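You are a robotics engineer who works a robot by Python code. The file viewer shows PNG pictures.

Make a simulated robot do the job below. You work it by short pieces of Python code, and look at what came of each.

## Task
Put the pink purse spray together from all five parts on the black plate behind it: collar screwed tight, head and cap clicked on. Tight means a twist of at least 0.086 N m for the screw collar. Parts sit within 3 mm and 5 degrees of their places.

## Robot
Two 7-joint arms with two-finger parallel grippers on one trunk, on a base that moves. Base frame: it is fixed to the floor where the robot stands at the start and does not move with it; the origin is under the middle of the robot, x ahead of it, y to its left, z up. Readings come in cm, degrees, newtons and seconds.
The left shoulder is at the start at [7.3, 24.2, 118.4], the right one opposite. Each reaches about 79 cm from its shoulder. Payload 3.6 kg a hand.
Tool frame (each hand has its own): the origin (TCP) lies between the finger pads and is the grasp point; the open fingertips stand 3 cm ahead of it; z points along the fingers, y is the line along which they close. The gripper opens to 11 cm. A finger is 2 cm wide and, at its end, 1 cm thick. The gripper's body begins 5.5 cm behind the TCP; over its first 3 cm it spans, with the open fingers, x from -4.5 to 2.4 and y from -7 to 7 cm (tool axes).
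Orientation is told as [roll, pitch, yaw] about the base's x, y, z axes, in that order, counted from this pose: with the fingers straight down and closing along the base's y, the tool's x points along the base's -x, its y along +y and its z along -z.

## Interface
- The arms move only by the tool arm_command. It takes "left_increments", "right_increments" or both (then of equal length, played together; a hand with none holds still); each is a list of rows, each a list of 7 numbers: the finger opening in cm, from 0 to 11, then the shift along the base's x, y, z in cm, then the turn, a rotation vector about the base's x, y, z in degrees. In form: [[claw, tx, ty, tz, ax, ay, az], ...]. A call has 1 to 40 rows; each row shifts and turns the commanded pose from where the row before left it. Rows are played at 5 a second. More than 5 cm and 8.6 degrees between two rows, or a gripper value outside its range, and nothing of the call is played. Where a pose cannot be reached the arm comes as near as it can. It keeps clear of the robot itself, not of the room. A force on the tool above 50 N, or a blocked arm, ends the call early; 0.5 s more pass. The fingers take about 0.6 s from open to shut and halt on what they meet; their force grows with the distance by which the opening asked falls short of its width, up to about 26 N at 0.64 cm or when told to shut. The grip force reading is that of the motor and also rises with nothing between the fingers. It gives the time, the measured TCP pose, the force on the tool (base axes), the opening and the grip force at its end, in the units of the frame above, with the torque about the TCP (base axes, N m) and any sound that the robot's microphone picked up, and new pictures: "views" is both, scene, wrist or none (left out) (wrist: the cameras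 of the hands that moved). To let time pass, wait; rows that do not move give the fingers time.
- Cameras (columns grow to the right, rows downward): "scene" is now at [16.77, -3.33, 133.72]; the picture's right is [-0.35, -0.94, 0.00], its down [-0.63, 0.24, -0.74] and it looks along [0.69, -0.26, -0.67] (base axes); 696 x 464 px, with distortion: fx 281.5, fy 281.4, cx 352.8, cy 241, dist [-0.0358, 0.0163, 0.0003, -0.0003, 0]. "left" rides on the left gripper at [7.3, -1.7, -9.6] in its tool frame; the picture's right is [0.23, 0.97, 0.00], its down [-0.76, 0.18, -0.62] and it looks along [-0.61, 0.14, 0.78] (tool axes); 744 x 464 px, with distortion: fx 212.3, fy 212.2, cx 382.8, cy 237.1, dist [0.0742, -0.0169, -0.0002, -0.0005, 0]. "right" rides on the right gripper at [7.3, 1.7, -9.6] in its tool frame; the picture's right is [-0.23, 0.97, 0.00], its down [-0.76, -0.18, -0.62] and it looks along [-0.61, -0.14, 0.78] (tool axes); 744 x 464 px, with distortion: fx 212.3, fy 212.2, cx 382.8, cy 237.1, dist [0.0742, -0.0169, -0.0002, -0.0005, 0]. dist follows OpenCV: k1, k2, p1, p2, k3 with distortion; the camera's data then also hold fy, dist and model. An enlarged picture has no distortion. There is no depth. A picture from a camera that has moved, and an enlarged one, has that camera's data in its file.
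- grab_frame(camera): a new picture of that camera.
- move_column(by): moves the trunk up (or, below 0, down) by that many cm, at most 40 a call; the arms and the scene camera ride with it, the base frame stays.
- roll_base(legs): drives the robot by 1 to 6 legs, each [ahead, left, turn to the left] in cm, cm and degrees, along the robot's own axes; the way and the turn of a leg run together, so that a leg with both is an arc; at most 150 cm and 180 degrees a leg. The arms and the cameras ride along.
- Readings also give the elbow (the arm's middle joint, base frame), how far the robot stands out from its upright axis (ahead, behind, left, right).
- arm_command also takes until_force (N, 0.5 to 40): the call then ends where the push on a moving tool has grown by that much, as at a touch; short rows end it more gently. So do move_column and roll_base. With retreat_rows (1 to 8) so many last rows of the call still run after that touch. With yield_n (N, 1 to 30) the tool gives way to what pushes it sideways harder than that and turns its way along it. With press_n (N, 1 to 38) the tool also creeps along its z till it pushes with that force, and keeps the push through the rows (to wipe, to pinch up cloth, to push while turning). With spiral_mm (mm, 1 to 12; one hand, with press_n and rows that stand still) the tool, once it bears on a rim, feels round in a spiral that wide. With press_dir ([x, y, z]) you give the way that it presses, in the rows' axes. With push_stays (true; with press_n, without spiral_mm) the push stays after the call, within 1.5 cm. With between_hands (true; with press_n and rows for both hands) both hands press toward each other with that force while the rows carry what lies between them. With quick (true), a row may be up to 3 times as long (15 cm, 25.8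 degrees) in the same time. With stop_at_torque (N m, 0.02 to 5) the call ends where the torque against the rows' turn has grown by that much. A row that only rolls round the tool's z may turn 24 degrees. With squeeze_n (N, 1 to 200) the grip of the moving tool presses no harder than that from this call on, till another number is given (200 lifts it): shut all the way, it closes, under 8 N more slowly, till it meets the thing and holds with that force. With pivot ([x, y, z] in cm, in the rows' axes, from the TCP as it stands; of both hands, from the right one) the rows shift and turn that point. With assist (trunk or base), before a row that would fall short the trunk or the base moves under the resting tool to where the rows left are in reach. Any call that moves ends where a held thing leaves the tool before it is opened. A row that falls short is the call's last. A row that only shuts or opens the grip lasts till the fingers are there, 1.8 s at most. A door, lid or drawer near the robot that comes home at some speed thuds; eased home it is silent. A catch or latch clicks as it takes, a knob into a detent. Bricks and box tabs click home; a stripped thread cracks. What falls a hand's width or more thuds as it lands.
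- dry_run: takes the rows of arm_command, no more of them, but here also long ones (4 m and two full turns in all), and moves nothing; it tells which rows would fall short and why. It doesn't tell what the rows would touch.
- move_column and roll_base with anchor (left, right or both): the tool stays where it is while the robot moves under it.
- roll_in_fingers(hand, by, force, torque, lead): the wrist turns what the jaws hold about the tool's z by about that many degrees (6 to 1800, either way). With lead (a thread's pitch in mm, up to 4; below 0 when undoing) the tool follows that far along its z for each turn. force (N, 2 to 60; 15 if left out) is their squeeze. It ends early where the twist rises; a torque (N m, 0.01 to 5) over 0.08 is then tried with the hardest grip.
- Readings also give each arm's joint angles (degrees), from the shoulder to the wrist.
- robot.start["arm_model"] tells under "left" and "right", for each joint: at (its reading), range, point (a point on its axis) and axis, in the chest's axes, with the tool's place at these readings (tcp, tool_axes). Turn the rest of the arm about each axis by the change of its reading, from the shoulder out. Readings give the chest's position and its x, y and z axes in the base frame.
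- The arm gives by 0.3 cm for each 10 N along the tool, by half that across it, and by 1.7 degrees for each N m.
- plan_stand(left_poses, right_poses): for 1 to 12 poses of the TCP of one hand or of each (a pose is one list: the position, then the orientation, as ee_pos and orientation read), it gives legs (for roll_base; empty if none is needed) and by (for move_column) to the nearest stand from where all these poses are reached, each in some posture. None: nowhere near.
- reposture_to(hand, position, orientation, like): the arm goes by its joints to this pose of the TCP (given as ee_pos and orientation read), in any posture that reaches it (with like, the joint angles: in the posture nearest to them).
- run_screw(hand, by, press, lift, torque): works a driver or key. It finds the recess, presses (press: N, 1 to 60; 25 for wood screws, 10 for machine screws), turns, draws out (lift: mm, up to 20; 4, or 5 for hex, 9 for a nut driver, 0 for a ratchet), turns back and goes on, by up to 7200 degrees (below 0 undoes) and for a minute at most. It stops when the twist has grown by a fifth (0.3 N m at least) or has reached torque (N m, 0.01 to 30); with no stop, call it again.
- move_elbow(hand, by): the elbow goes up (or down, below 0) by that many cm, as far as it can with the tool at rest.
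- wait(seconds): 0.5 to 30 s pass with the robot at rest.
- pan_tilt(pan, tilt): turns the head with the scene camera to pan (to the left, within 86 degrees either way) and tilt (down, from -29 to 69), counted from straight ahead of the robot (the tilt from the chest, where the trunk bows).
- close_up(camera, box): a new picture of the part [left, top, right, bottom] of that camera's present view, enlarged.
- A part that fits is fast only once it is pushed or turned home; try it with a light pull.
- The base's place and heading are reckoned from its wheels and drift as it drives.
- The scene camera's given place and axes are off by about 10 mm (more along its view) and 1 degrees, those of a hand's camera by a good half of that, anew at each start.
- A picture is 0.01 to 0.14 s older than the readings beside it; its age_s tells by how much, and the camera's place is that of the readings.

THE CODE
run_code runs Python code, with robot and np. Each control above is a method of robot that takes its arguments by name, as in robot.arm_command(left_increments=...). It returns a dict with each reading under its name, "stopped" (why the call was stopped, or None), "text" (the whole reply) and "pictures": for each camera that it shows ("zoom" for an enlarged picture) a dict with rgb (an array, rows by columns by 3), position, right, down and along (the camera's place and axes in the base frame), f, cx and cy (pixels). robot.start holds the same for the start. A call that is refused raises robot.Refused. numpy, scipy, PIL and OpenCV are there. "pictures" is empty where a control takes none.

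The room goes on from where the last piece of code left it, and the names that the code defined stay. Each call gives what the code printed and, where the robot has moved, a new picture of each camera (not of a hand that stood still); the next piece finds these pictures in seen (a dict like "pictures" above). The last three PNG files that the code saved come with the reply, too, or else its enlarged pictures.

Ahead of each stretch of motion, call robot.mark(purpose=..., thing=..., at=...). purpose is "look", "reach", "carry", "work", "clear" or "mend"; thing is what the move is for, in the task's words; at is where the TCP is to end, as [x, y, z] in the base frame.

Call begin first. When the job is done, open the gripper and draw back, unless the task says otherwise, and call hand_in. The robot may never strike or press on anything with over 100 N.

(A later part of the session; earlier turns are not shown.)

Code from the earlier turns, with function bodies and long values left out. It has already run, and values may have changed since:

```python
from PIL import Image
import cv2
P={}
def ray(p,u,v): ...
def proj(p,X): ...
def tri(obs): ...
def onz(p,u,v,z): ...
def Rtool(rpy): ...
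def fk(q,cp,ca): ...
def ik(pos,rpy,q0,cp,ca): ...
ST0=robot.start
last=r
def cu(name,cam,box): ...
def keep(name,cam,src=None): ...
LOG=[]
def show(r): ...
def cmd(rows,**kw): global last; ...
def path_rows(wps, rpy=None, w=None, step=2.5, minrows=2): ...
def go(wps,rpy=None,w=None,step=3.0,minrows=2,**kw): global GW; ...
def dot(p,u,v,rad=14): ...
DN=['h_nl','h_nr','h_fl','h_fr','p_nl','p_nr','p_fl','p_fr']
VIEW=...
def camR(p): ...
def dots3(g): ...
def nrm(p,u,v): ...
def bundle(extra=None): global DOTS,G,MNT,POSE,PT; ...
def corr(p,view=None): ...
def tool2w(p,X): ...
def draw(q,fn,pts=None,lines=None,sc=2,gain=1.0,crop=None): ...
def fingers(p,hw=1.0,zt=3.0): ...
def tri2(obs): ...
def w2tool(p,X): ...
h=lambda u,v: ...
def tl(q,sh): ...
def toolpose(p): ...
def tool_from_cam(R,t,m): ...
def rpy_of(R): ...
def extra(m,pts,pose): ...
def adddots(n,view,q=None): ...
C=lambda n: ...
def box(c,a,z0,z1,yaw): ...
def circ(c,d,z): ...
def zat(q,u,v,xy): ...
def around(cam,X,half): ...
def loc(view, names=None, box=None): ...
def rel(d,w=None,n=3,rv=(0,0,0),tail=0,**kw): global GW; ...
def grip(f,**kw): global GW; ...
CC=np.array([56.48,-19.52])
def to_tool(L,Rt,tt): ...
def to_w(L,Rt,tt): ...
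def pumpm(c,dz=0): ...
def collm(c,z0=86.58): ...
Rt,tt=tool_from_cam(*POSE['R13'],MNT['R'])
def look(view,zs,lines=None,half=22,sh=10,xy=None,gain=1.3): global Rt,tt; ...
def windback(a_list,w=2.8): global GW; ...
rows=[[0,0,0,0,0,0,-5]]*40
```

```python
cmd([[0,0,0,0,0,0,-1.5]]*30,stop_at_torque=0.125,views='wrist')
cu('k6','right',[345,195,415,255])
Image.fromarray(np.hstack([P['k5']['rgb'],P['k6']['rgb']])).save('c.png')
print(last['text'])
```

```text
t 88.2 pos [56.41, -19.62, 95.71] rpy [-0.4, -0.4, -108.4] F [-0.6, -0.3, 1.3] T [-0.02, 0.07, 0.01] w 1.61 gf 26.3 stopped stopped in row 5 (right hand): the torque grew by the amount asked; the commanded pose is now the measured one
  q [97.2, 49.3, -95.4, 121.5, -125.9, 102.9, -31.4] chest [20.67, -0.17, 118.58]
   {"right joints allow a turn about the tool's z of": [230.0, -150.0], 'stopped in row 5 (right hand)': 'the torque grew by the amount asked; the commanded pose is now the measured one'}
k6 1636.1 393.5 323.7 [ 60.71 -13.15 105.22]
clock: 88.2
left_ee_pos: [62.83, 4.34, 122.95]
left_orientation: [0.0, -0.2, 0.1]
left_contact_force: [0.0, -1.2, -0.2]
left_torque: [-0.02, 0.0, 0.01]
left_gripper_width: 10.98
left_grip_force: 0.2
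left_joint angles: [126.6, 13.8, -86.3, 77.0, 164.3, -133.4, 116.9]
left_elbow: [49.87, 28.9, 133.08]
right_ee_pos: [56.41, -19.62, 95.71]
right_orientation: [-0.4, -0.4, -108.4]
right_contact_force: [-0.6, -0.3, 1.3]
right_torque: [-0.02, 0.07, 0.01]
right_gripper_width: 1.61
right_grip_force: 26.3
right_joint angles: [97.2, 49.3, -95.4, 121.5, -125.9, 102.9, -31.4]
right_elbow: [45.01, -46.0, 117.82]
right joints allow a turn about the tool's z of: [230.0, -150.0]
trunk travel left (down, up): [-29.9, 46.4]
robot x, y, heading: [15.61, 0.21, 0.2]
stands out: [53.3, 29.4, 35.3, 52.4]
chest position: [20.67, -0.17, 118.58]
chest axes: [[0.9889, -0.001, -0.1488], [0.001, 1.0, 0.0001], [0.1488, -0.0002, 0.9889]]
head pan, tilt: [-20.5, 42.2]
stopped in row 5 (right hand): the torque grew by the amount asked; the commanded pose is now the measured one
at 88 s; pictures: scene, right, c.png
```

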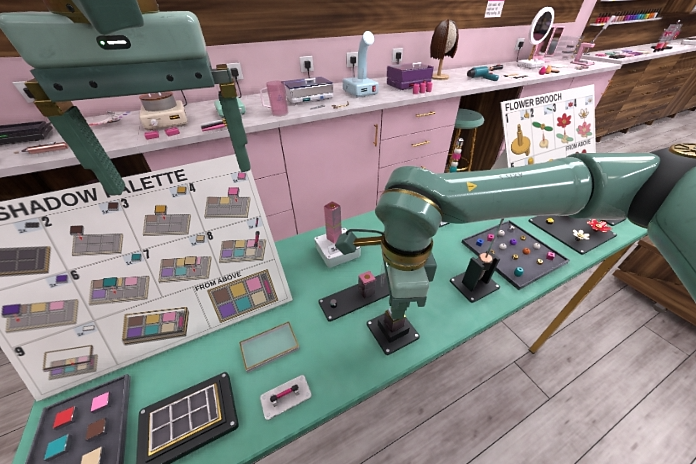

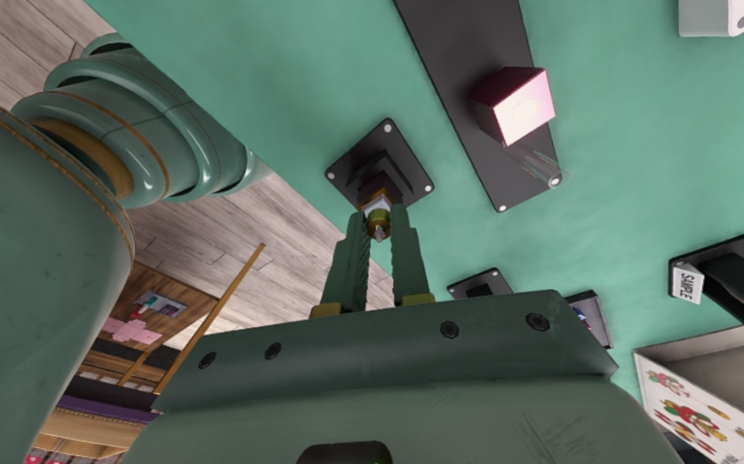

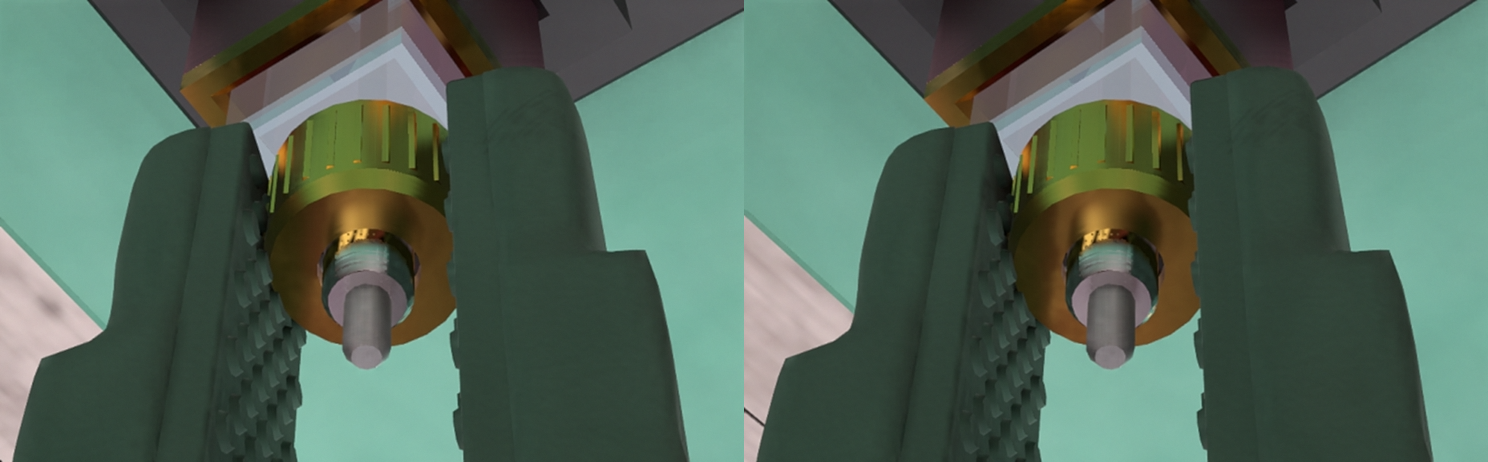

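```python
for i in range(8):
    r=cmd([[0,0,0,0,0,0,-0.4]])
    if r['right_torque'][2]>=0.115: break
ts=[]
for i in range(3):
    r=robot.wait(seconds=0.5);ts.append(r['right_torque'][2])
print(ts,[k for k in r if 'sound' in k])
```

```text
t 88.5 pos [56.41, -19.62, 95.72] rpy [-0.4, -0.2, -108.3] F [-1.0, 0.1, 0.4] T [0.05, 0.04, 0.05] w 1.61 gf 25.7 stopped None
  q [97.2, 49.2, -95.4, 121.5, -125.8, 103.0, -31.4] chest [20.68, -0.18, 118.58]
   {"right joints allow a turn about the tool's z of": [230.0, -150.0]}
t 88.9 pos [56.49, -19.64, 95.74] rpy [-0.6, -0.2, -108.8] F [0.0, -0.5, 0.3] T [-0.05, -0.04, 0.02] w 1.61 gf 26.2 stopped None
  q [97.2, 49.2, -95.3, 121.5, -125.8, 103.1, -31.0] chest [20.7, -0.18, 118.58]
   {"right joints allow a turn about the tool's z of": [230.0, -150.0]}
t 89.2 pos [56.46, -19.63, 95.73] rpy [-0.4, -0.2, -109.2] F [0.1, -0.4, 0.5] T [-0.03, -0.07, 0.09] w 1.61 gf 25.7 stopped None
  q [97.2, 49.2, -95.3, 121.6, -126.0, 103.1, -30.5] chest [20.68, -0.18, 118.58]
   {"right joints allow a turn about the tool's z of": [230.0, -150.0]}
t 89.4 pos [56.46, -19.63, 95.73] rpy [-0.3, -0.3, -109.4] F [-0.7, -0.4, 2.0] T [0.01, 0.03, 0.16] w 1.61 gf 25.8 stopped None
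  q [97.2, 49.2, -95.3, 121.7, -126.1, 103.1, -30.3] chest [20.69, -0.18, 118.58]
   {"right joints allow a turn about the tool's z of": [230.0, -150.0]}
[0.06, 0.09, 0.04] []
at 91 s; pictures: scene
```

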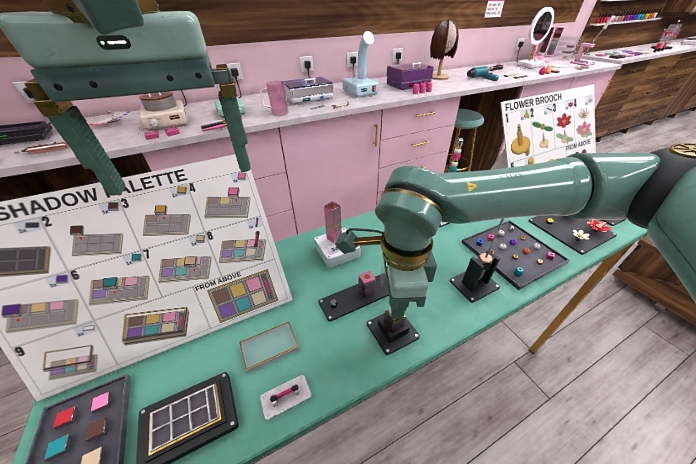

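```python
cu('k7','right',[345,195,415,255])
ims=[cv2.resize((255*(P[k]['rgb'][0:260,200:500]/255.)**0.7).astype(np.uint8),None,fx=2.4,fy=2.4,interpolation=cv2.INTER_CUBIC) for k in('k3','k5','k6','k7')]
Image.fromarray(np.vstack([np.hstack(ims[:2]),np.hstack(ims[2:])])).save('c.png')
def shift(a,b,box):
    A=cv2.cvtColor(P[a]['rgb'],cv2.COLOR_RGB2GRAY).astype(np.float32);B=cv2.cvtColor(P[b]['rgb'],cv2.COLOR_RGB2GRAY).astype(np.float32)
    A-=cv2.GaussianBlur(A,(0,0),3);B-=cv2.GaussianBlur(B,(0,0),3)
    x0,y0,x1,y1=box;m=cv2.matchTemplate(B[y0-8:y1+8,x0-12:x1+12],A[y0:y1,x0:x1],cv2.TM_CCOEFF_NORMED)
    m=cv2.resize(m,None,fx=9,fy=9,interpolation=cv2.INTER_CUBIC);j,i=np.unravel_index(m.argmax(),m.shape)
    return round((i-4)/9-12,1),round((j-4)/9-8,1),round(float(m.max()),2)
for a,b in(('k4','k5'),('k5','k6'),('k6','k7')):print(a,b,'knurl',shift(a,b,(320,105,430,175)),'vial corner',shift(a,b,(375,15,430,65)))
```

```text
k7 1636.1 393.5 323.7 [ 60.81 -13.19 105.24]
k4 k5 knurl (np.float64(0.2), np.float64(0.0), 0.95) vial corner (np.float64(0.2), np.float64(0.0), 0.97)
k5 k6 knurl (np.float64(-0.1), np.float64(0.0), 0.88) vial corner (np.float64(-3.4), np.float64(-0.6), 0.94)
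k6 k7 knurl (np.float64(0.0), np.float64(0.0), 0.98) vial corner (np.float64(-1.1), np.float64(-0.3), 0.94)
at 91 s; pictures: c.png
```

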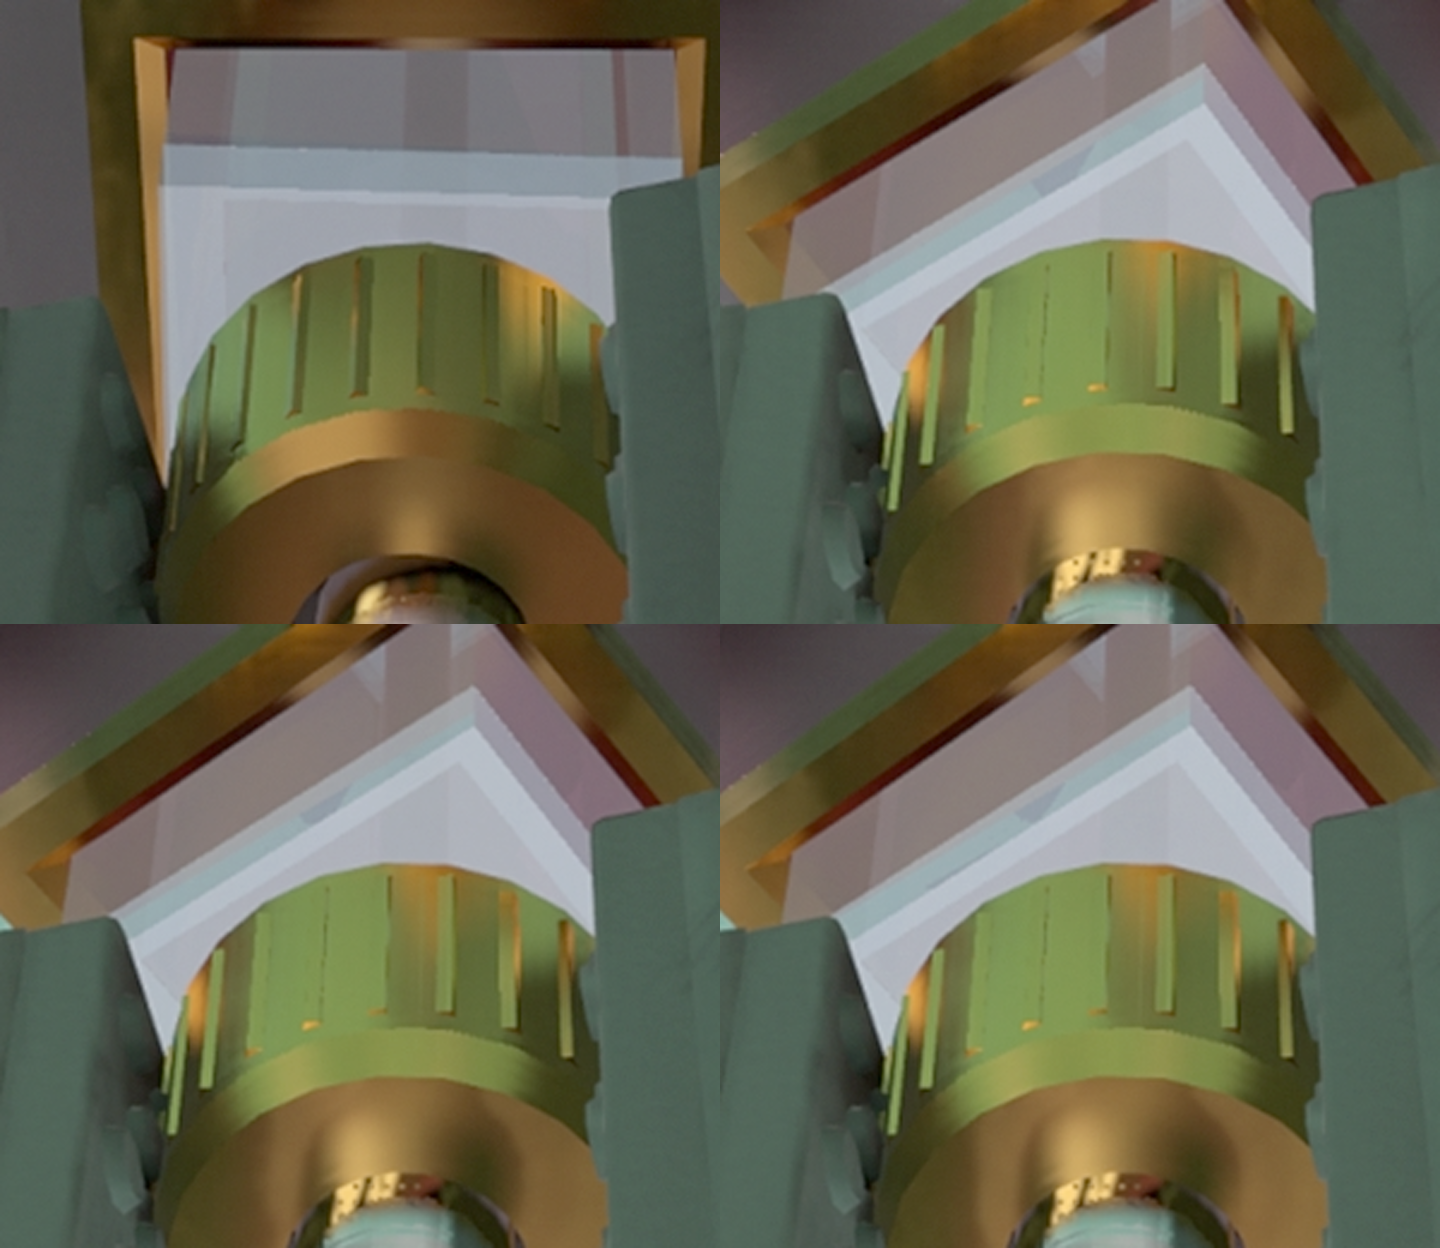

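```python
r=cmd([[0,0,0,0,0,0,-0.5]]*10,stop_at_torque=0.11)
cu('k8','right',[345,195,415,255])
print('knurl',shift('k7','k8',(320,105,430,175)),'vial corner',shift('k7','k8',(375,15,430,65)))
Image.fromarray(np.hstack([P['k7']['rgb'],P['k8']['rgb']])).save('c.png')
```

```text
t 93.7 pos [56.48, -19.65, 95.7] rpy [-0.5, -0.2, -111.9] F [-2.0, 0.3, 1.1] T [0.03, 0.02, 0.09] w 1.61 gf 26.6 stopped stopped in row 6 (right hand): the torque grew by the amount asked; the commanded pose is now the measured one
  q [96.7, 49.3, -94.8, 121.5, -126.1, 103.3, -28.1] chest [20.66, -0.17, 118.58]
   {"right joints allow a turn about the tool's z of": [230.0, -150.0], 'stopped in row 6 (right hand)': 'the torque grew by the amount asked; the commanded pose is now the measured one'}
k8 1636.1 393.5 323.7 [ 60.93 -13.38 105.39]
knurl (np.float64(-0.1), np.float64(0.0), 0.95) vial corner (np.float64(-5.3), np.float64(-0.9), 0.86)
at 94 s; pictures: scene, c.png
```

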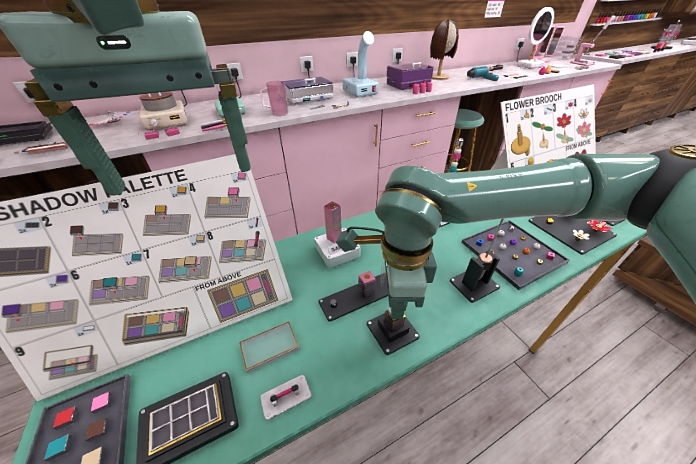

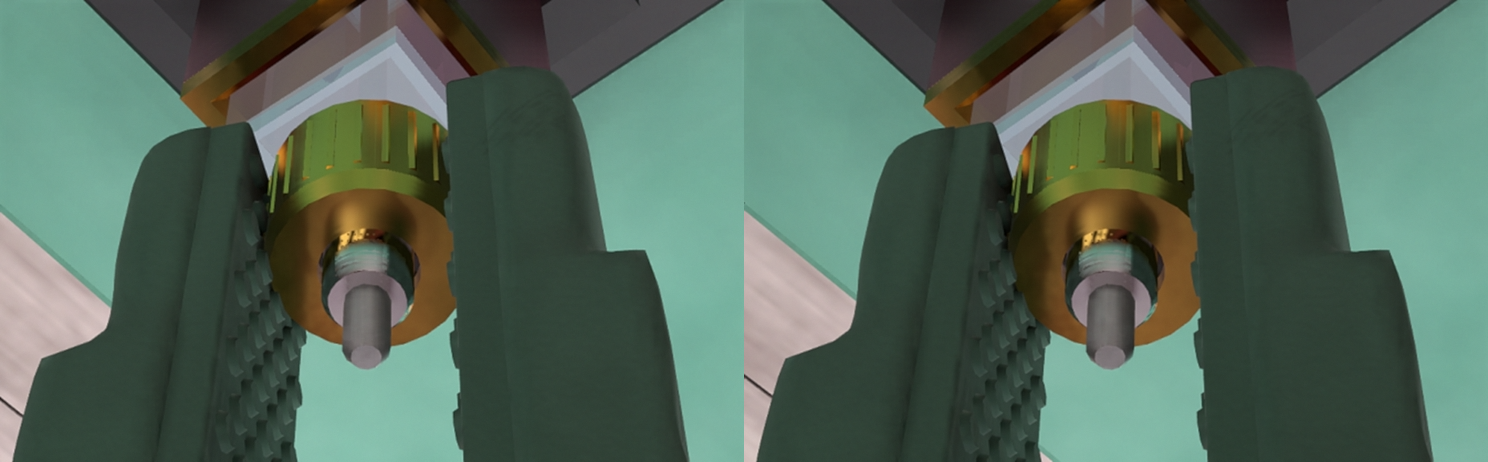

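```python
P['S0']=dict(ST0['pictures']['scene'],cam='scene')
print(tri2([(corr(P['S0'],'S0'),279,253),(corr(P['S1'],'S1'),292,299),(corr(P['L1'],'L1'),334,151)]))
print(tri2([(corr(P['S0'],'S0'),225,128),(corr(P['S1'],'S1'),237,153)]))
print(tri2([(corr(P['S0'],'S0'),191,141),(corr(P['S1'],'S1'),186,176),(corr(P['L1'],'L1'),379,296)]))
q=corr(P['L1'],'L1')
for z in (90,95,100,105):print(onz(q,310,294,z),onz(q,321,225,z))
```

```text
(array([70.52, -3.49, 85.83]), [0.311, 0.212, 0.286])
(array([ 85.87,   0.45, 111.98]), [0.896, 0.896])
(array([ 83.45,   8.64, 110.8 ]), [0.149, 0.154, 0.123])
[114.53  -6.94  90.  ] [86.97 -4.9  90.  ]
[107.48  -5.78  95.  ] [83.19 -3.99 95.  ]
[100.44  -4.62 100.  ] [ 79.41  -3.07 100.  ]
[ 93.4   -3.46 105.  ] [ 75.63  -2.15 105.  ]
at 94 s; pictures: none, as the robot has not moved
```

```python
HD=PT['head'][:2].copy()
robot.mark(purpose="clear",thing="screw collar",at=[56.5,-19.6,100])
rel([0,0,0],w=2.8,n=1)
robot.mark(purpose="reach",thing="spray head",at=[HD[0],HD[1],89.85])
go([[56.5,-19.6,100.8],[HD[0]-0.5,HD[1],97.5],[HD[0],HD[1],91.8]],rpy=[0,0,6.2],w=2.8,step=2.8,views='both')
def headm(c,z0=86.52): return [circ(c,1.25,z0),circ(c,1.1,z0+1.26)]
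look('R21',[86.6,90],lambda:headm(HD),xy=HD)
cu('s14','scene',around('scene',[[*CC,90],[*CC,95.5]],8));VIEW['s14']=None
cu('l3','left',[175,0,270,70]);VIEW['l3']=None
Image.fromarray(np.hstack([P['s14']['rgb'][:460],P['l3']['rgb'][:460]])).save('c.png')
```

```text
t 94.4 pos [56.52, -19.65, 95.7] rpy [-0.5, -0.2, -111.9] F [0.1, -0.5, 0.0] T [0.0, 0.0, 0.02] w 2.79 gf 0.0 stopped None
  q [96.7, 49.3, -94.8, 121.4, -126.0, 103.3, -28.2] chest [20.69, -0.17, 118.58]
   {'left_mean force': [0.16, 0.24, 0.2], 'right_mean force': [-0.38, 0.01, 0.39], "right joints allow a turn about the tool's z of": [230.0, -150.0]}
t 99.3 pos [65.57, -10.89, 91.66] rpy [0.0, -0.1, 6.0] F [2.1, -0.7, -0.1] T [0.0, 0.03, -0.01] w 2.79 gf 0.0 stopped None
  q [101.5, 25.6, -107.6, 93.5, -113.9, 87.3, -144.4] chest [20.7, -0.16, 118.58]
   {"right joints allow a turn about the tool's z of": [340.0, -30.0]}
zR21 374.3 606.3 393.4 [ 58.2  -10.   101.34]
zR21 dots 5
corr [-0.    0.04  0.03  0.   -0.    0.04] maxres 0.4 | tool seen [ 65.5  -10.84  91.77] [ 0.02 -0.12  6.14] | by cam data [ 65.51 -10.88  91.73] [ 0.02 -0.12  6.1 ]
aR21 1404.1 393.5 356.3 [ 58.2  -10.   101.34]
bR21 4194.3 635.9 -651.4 [ 32.2   -3.39 133.57]
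s14 3664.9 -216.2 -665.1 [ 32.2   -3.39 133.57]
l3 1492.4 1423.5 1558.4 [ 55.78   2.68 132.45]
at 99 s; pictures: scene, right, a.png, b.png, c.png
```

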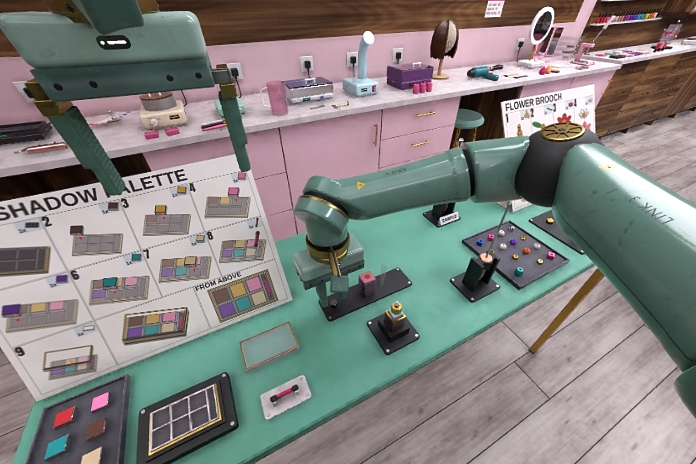

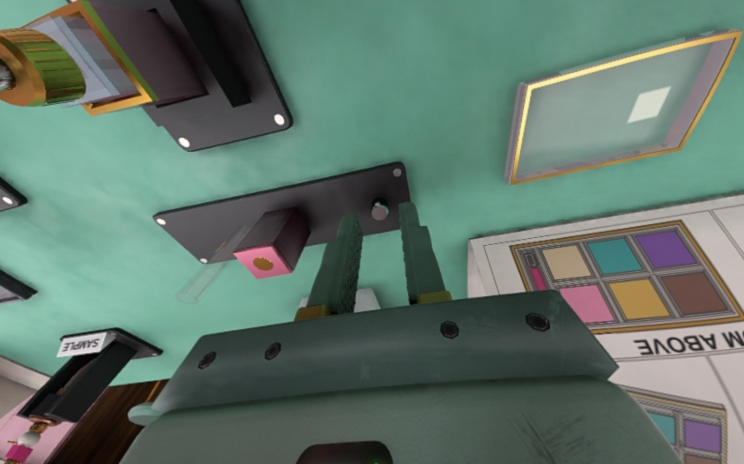

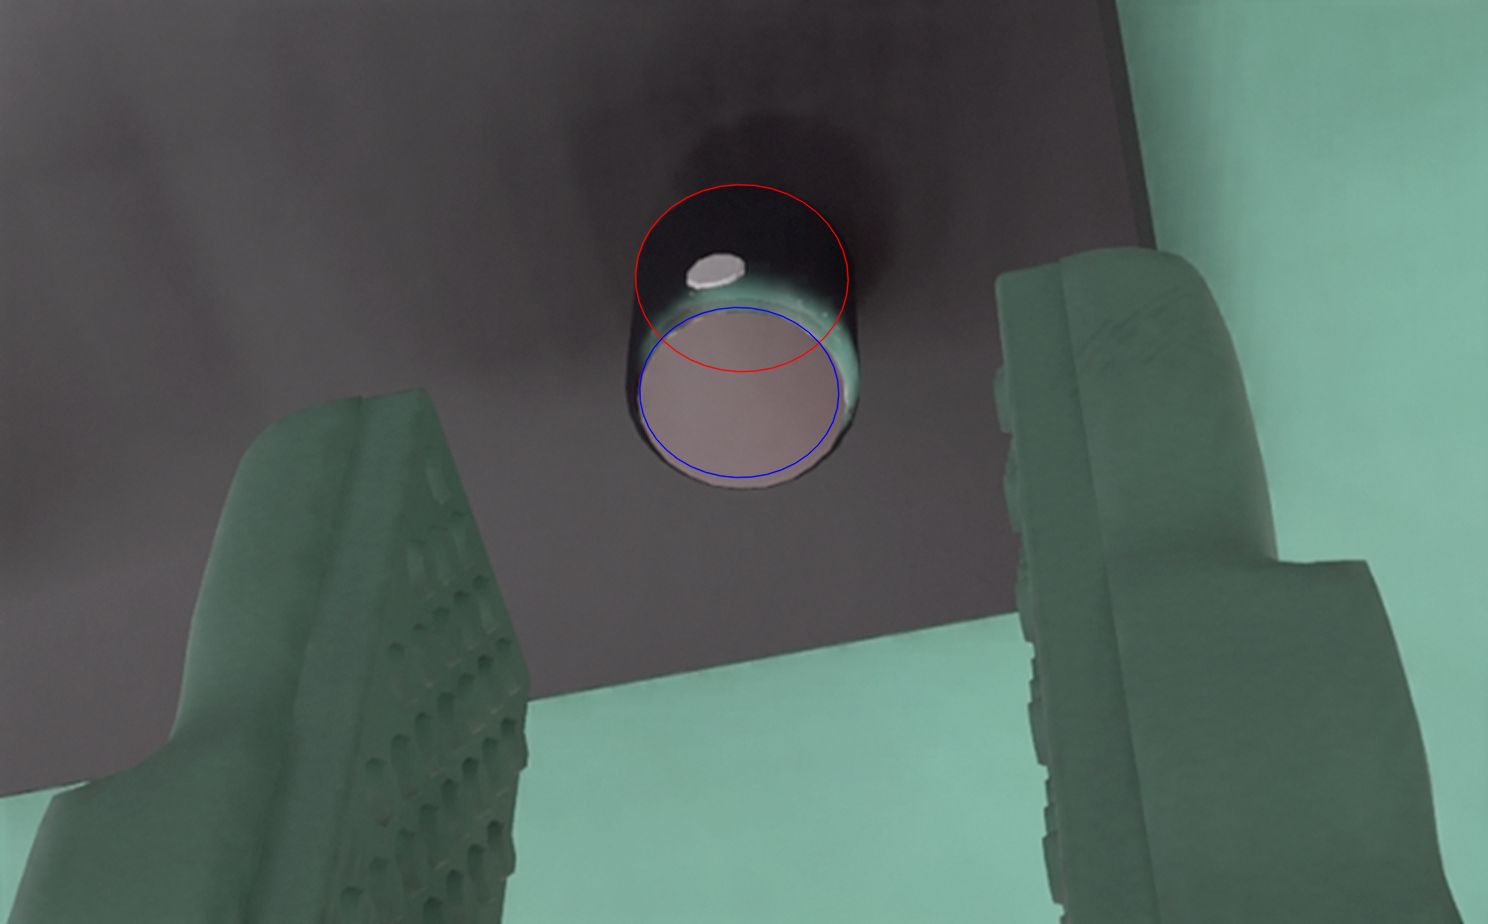

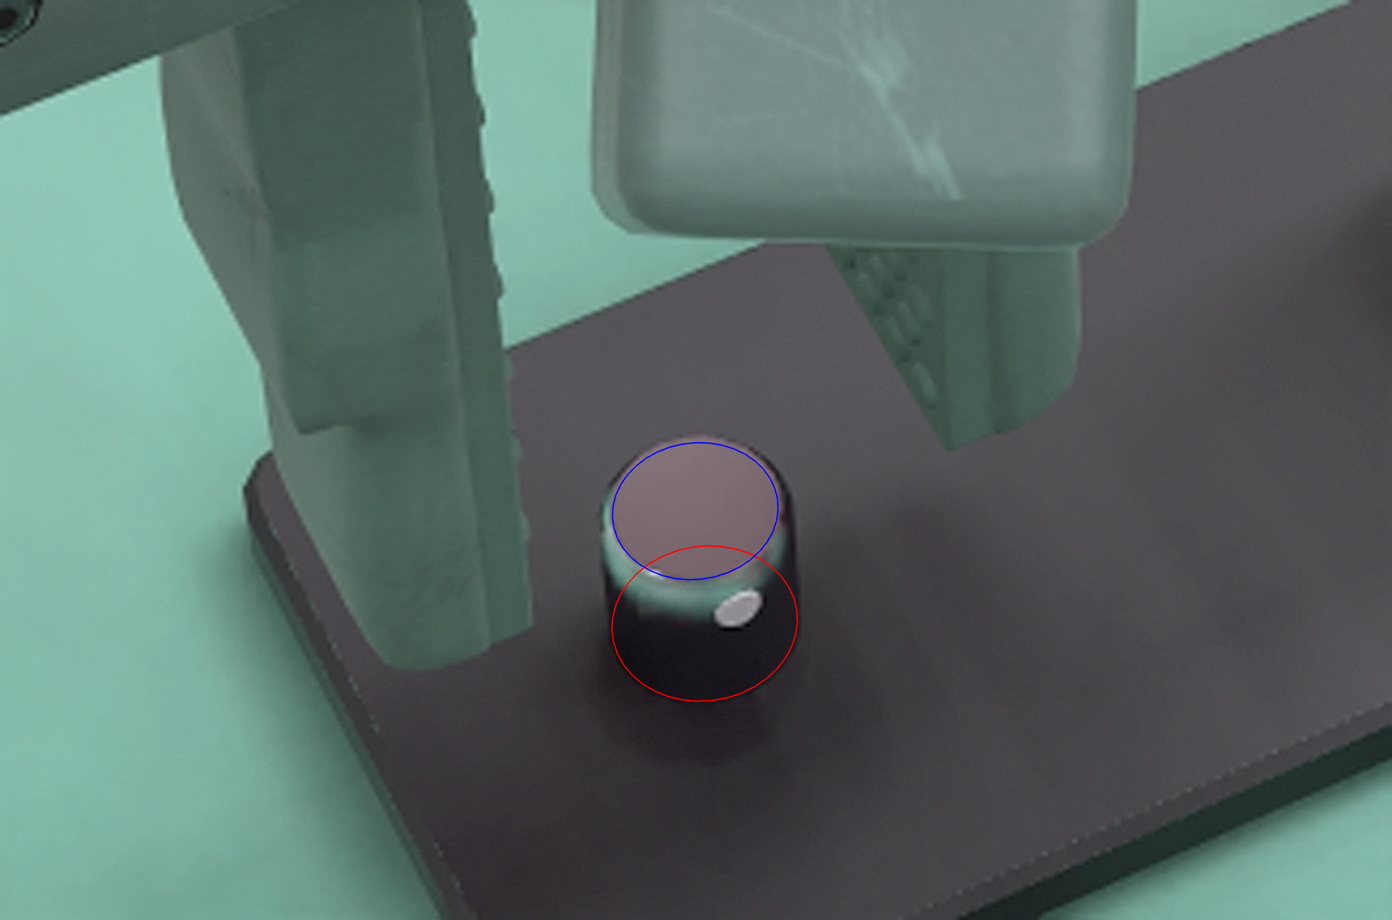

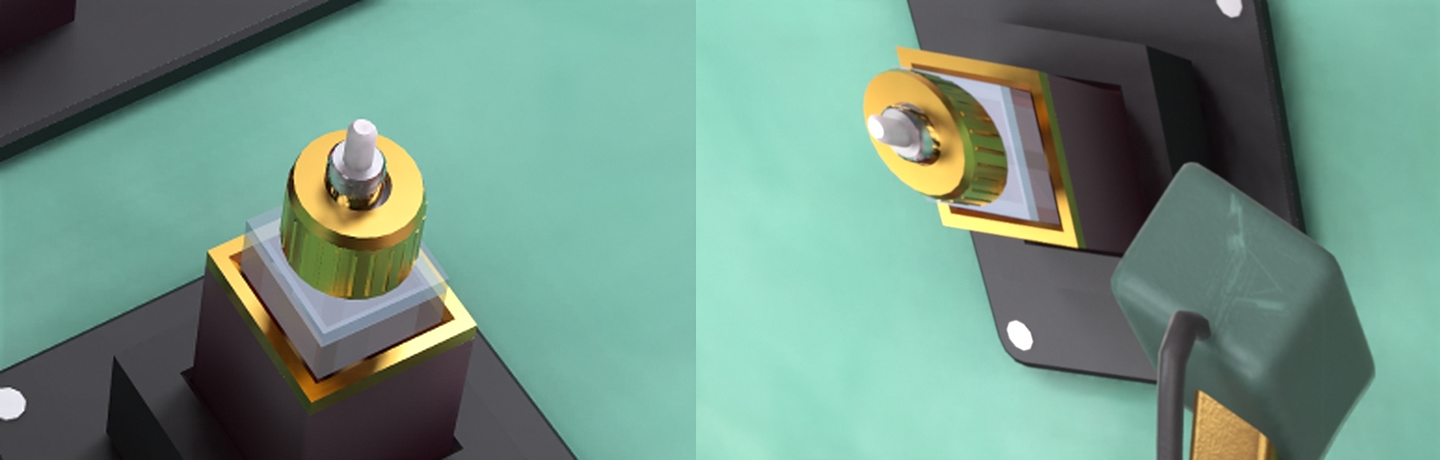

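```python
def CD(n):
    # camera shifted so that the dots in this picture fall where they are known to be
    q=corr(P[n]);ds=[]
    for k in DN:
        u,v=proj(q,DOTS[k])[0];dep=(DOTS[k]-q['position'])@q['along'];rad=int(0.36*q['f']/dep)+4
        d=dot(P[n],u,v,rad)
        if d is not None and np.hypot(d[0]-u,d[1]-v)<rad*0.5: ds.append(-((d[0]-u)*q['right']+(d[1]-v)*q['down'])*dep/q['f'])
    if ds: q['position']=q['position']+np.mean(ds,0)
    print(n,'shift',np.round(ds,3).tolist());return q
cu('s15','scene',around('scene',[[*CC,86],[*CC,95.5]],10));VIEW['s15']=None
qs=CD('s15');ql=CD('l3');q14=dict(corr(P['s14']),position=qs['position'])
print('stem',tri2([(q14,364,127),(ql,876-696,129)]))
cs=[onz(ql,u-696,v,91.55) for u,v in((896,46),(1040,72),(1078,247),(943,224))];print(np.mean(cs,0),np.degrees(np.arctan2(*(cs[2]-cs[1]+cs[3]-cs[0])[1::-1])))
rel([0.1,-0.07,-1.9],w=2.2,n=4)
grip(200,views='both')
look('R22',[86.6,90],lambda:headm([65.6,-10.91]),xy=HD)
```

```text
s15 2516.6 -31.0 -439.2 [ 32.2   -3.39 133.57]
s15 shift [[-0.004, 0.006, -0.007], [-0.003, 0.005, -0.005]]
l3 shift [[-0.044, -0.086, -0.049]]
stem (array([ 56.54, -19.52,  95.01]), [0.009, 0.009])
[ 56.5  -19.48  91.55] 4.721879416410561
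t 100.6 pos [65.67, -11.03, 89.99] rpy [0.0, -0.1, 6.0] F [0.1, -0.3, -0.2] T [0.02, -0.04, -0.01] w 2.17 gf 0.2 stopped None
  q [99.4, 25.1, -108.3, 92.1, -114.8, 85.5, -144.0] chest [20.7, -0.16, 118.58]
   {"right joints allow a turn about the tool's z of": [340.0, -30.0]}
t 101.3 pos [65.69, -11.01, 89.99] rpy [0.0, -0.1, 5.9] F [0.1, 0.0, -0.2] T [-0.04, 0.02, 0.02] w 1.21 gf 26.2 stopped None
  q [99.4, 25.0, -108.3, 92.0, -114.8, 85.5, -144.1] chest [20.69, -0.17, 118.58]
   {'left_mean force': [-0.35, 0.14, 0.07], 'right_mean force': [-0.12, 0.32, -0.17], "right joints allow a turn about the tool's z of": [340.0, -30.0]}
zR22 345.5 630.1 376.1 [ 58.43 -10.03  99.49]
zR22 dots 5
corr [-0.04  0.04  0.07  0.01 -0.01 -0.02] maxres 0.7 | tool seen [ 65.68 -10.88  89.94] [-0.03 -0.02  6.1 ] | by cam data [ 65.72 -10.92  89.87] [-0.04 -0.    6.12]
aR22 1292.5 391.8 261.4 [ 58.43 -10.03  99.49]
bR22 4194.3 635.9 -651.4 [ 32.19  -3.4  133.57]
at 101 s; pictures: scene, right, a.png, b.png
```

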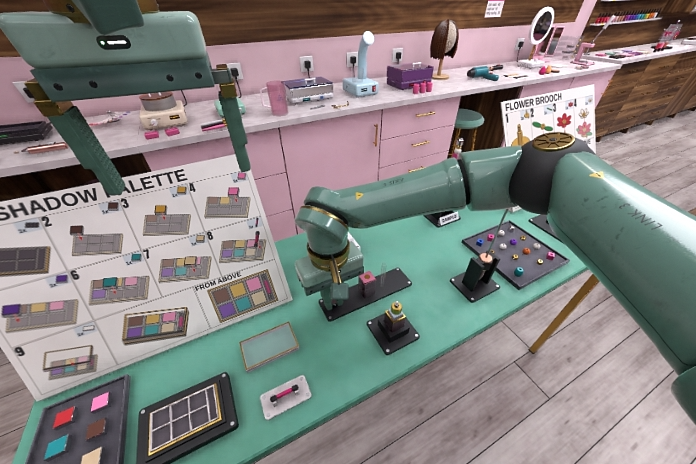

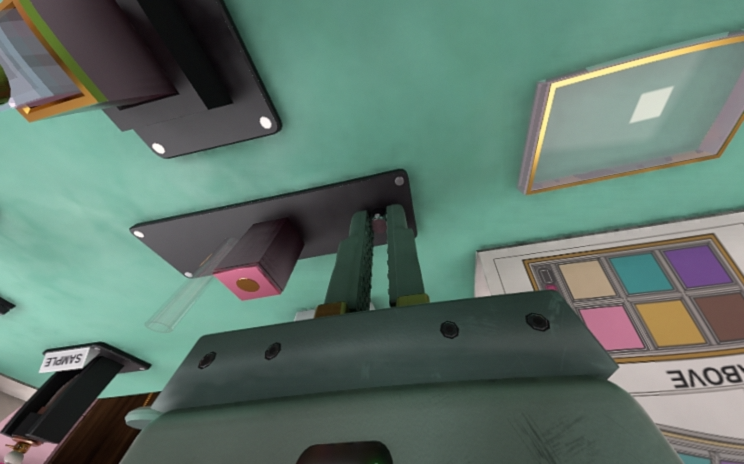

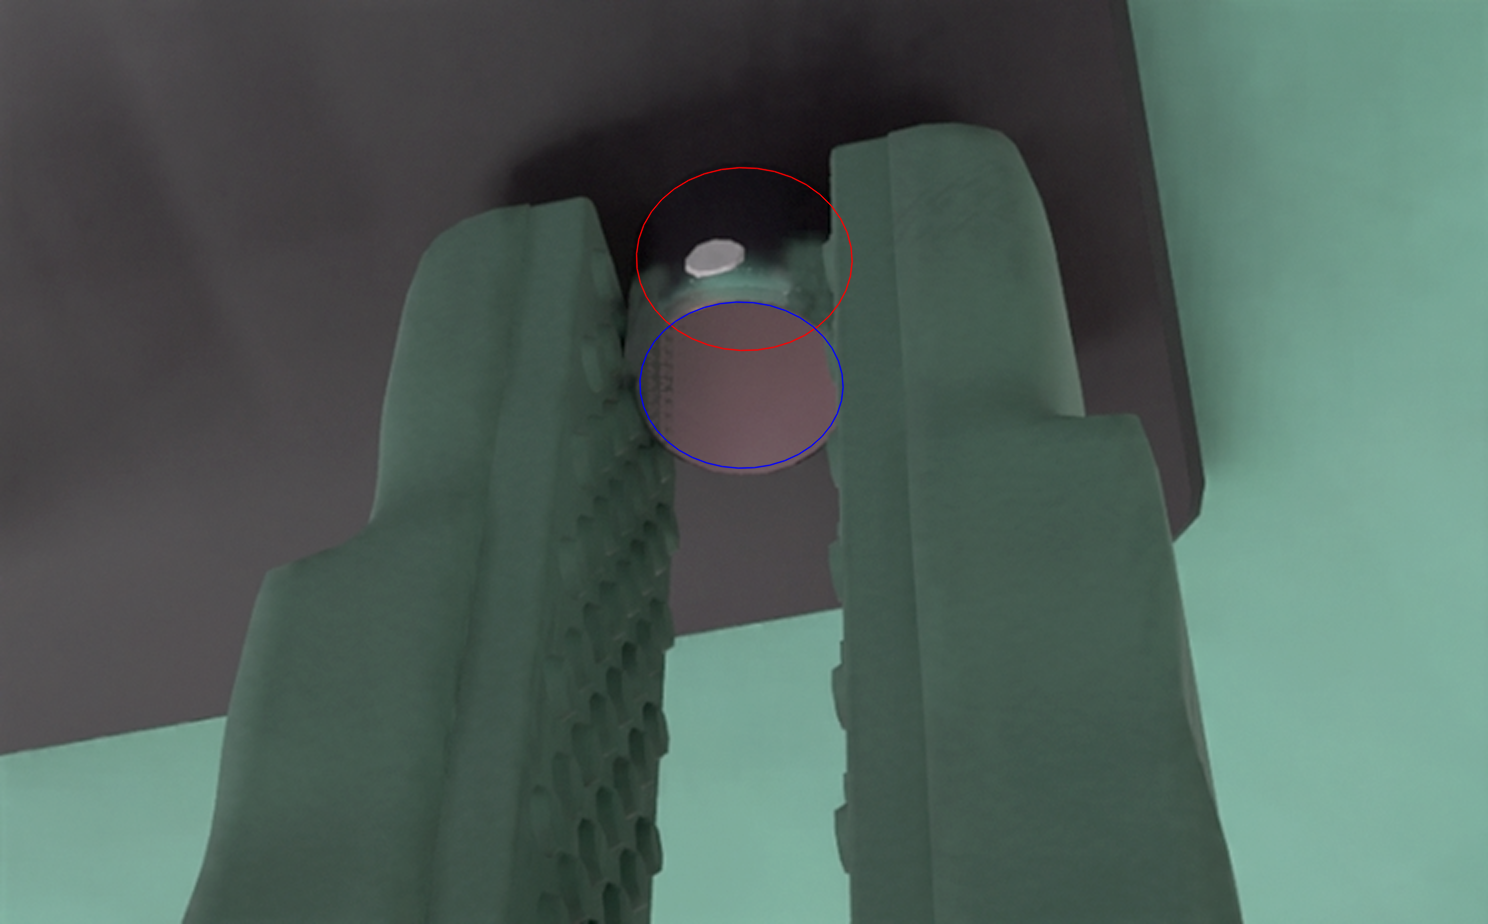

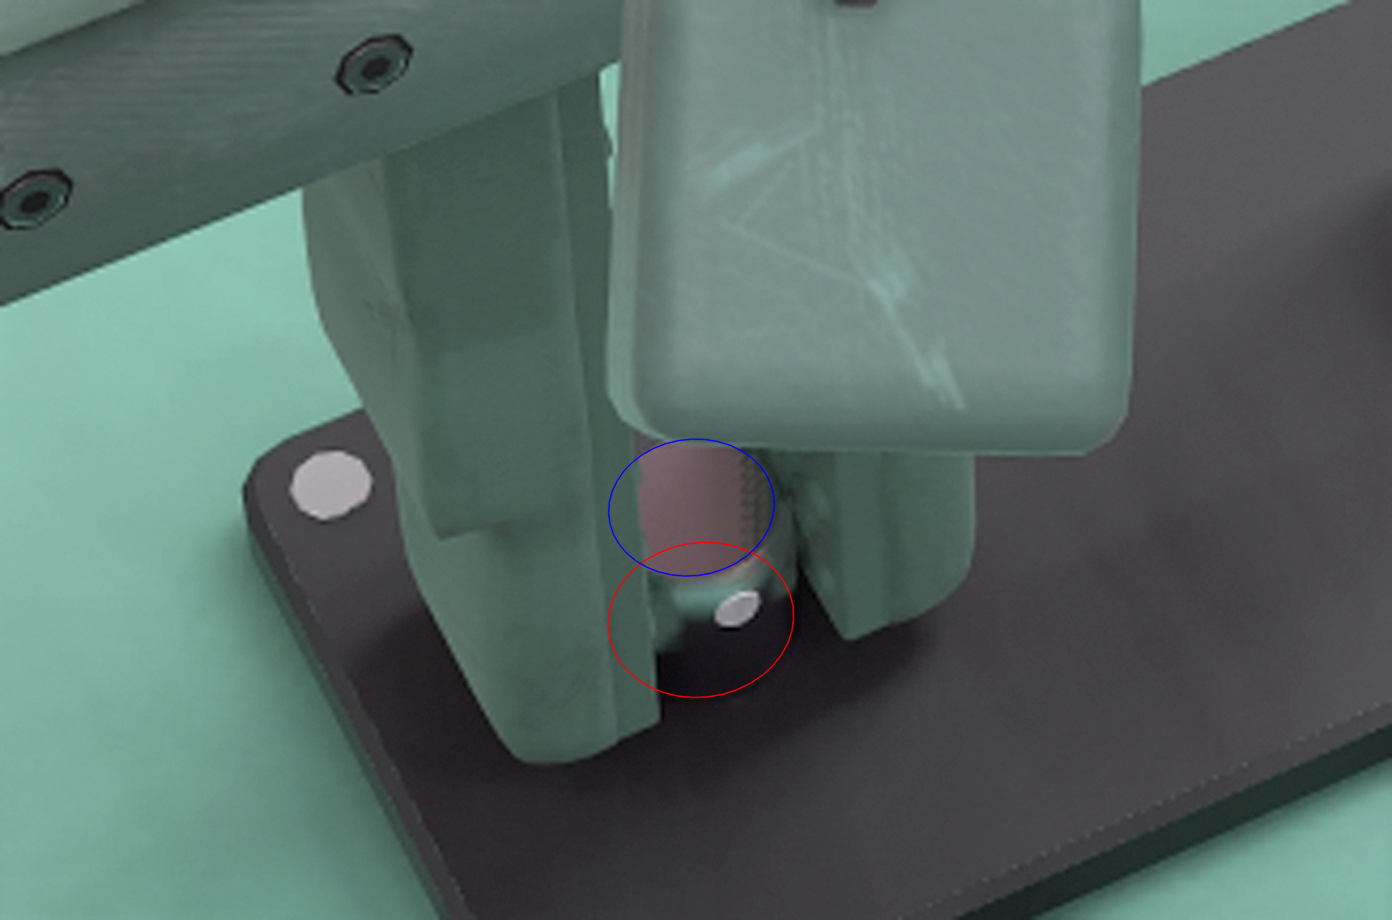

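```python
HH=to_tool(headm([65.6,-10.91]),Rt,tt)
SM=np.array([56.54,-19.52])
robot.mark(purpose="carry",thing="spray head onto the pump's stem",at=[56.62,-19.5,97.8])
off=np.array(last['right_ee_pos'])-tt
go([np.array([65.2,-11.3,100.0]),np.array([57.4,-18.8,101.0]),np.array([56.62,-19.5,99.8])+off],rpy=[0,-0.1,3],step=2.5,views='both')
look('R23',[93,98.5],lambda:to_w(HH,Rt,tt)+[circ(SM,0.24,95.1),circ(SM,1.66,93.87)])
print([l[:-1].mean(0) for l in to_w(HH,Rt,tt)])
```

```text
t 104.4 pos [56.55, -19.55, 99.84] rpy [-0.1, 0.4, 3.2] F [-0.4, -0.3, 0.3] T [0.0, -0.02, -0.01] w 1.21 gf 25.9 stopped None
  q [114.6, 47.9, -107.8, 121.9, -112.3, 95.5, -140.4] chest [20.68, -0.18, 118.58]
   {"right joints allow a turn about the tool's z of": [340.0, -30.0]}
zR23 597.8 318.2 346.8 [ 49.27 -18.27 109.53]
zR23 dots 7
corr [ 0.15  0.01 -0.02 -0.05 -0.02  0.09] maxres 1.5 | tool seen [ 56.58 -19.5   99.83] [0.03 0.42 3.28] | by cam data [ 56.43 -19.51  99.85] [0.09 0.43 3.19]
aR23 1172.7 387.4 351.9 [ 49.27 -18.27 109.53]
bR23 3212.7 -163.7 -434.4 [ 32.17  -3.41 133.57]
[array([ 56.48, -19.52,  96.42]), array([ 56.49, -19.53,  97.68])]
at 104 s; pictures: scene, right, a.png, b.png
```

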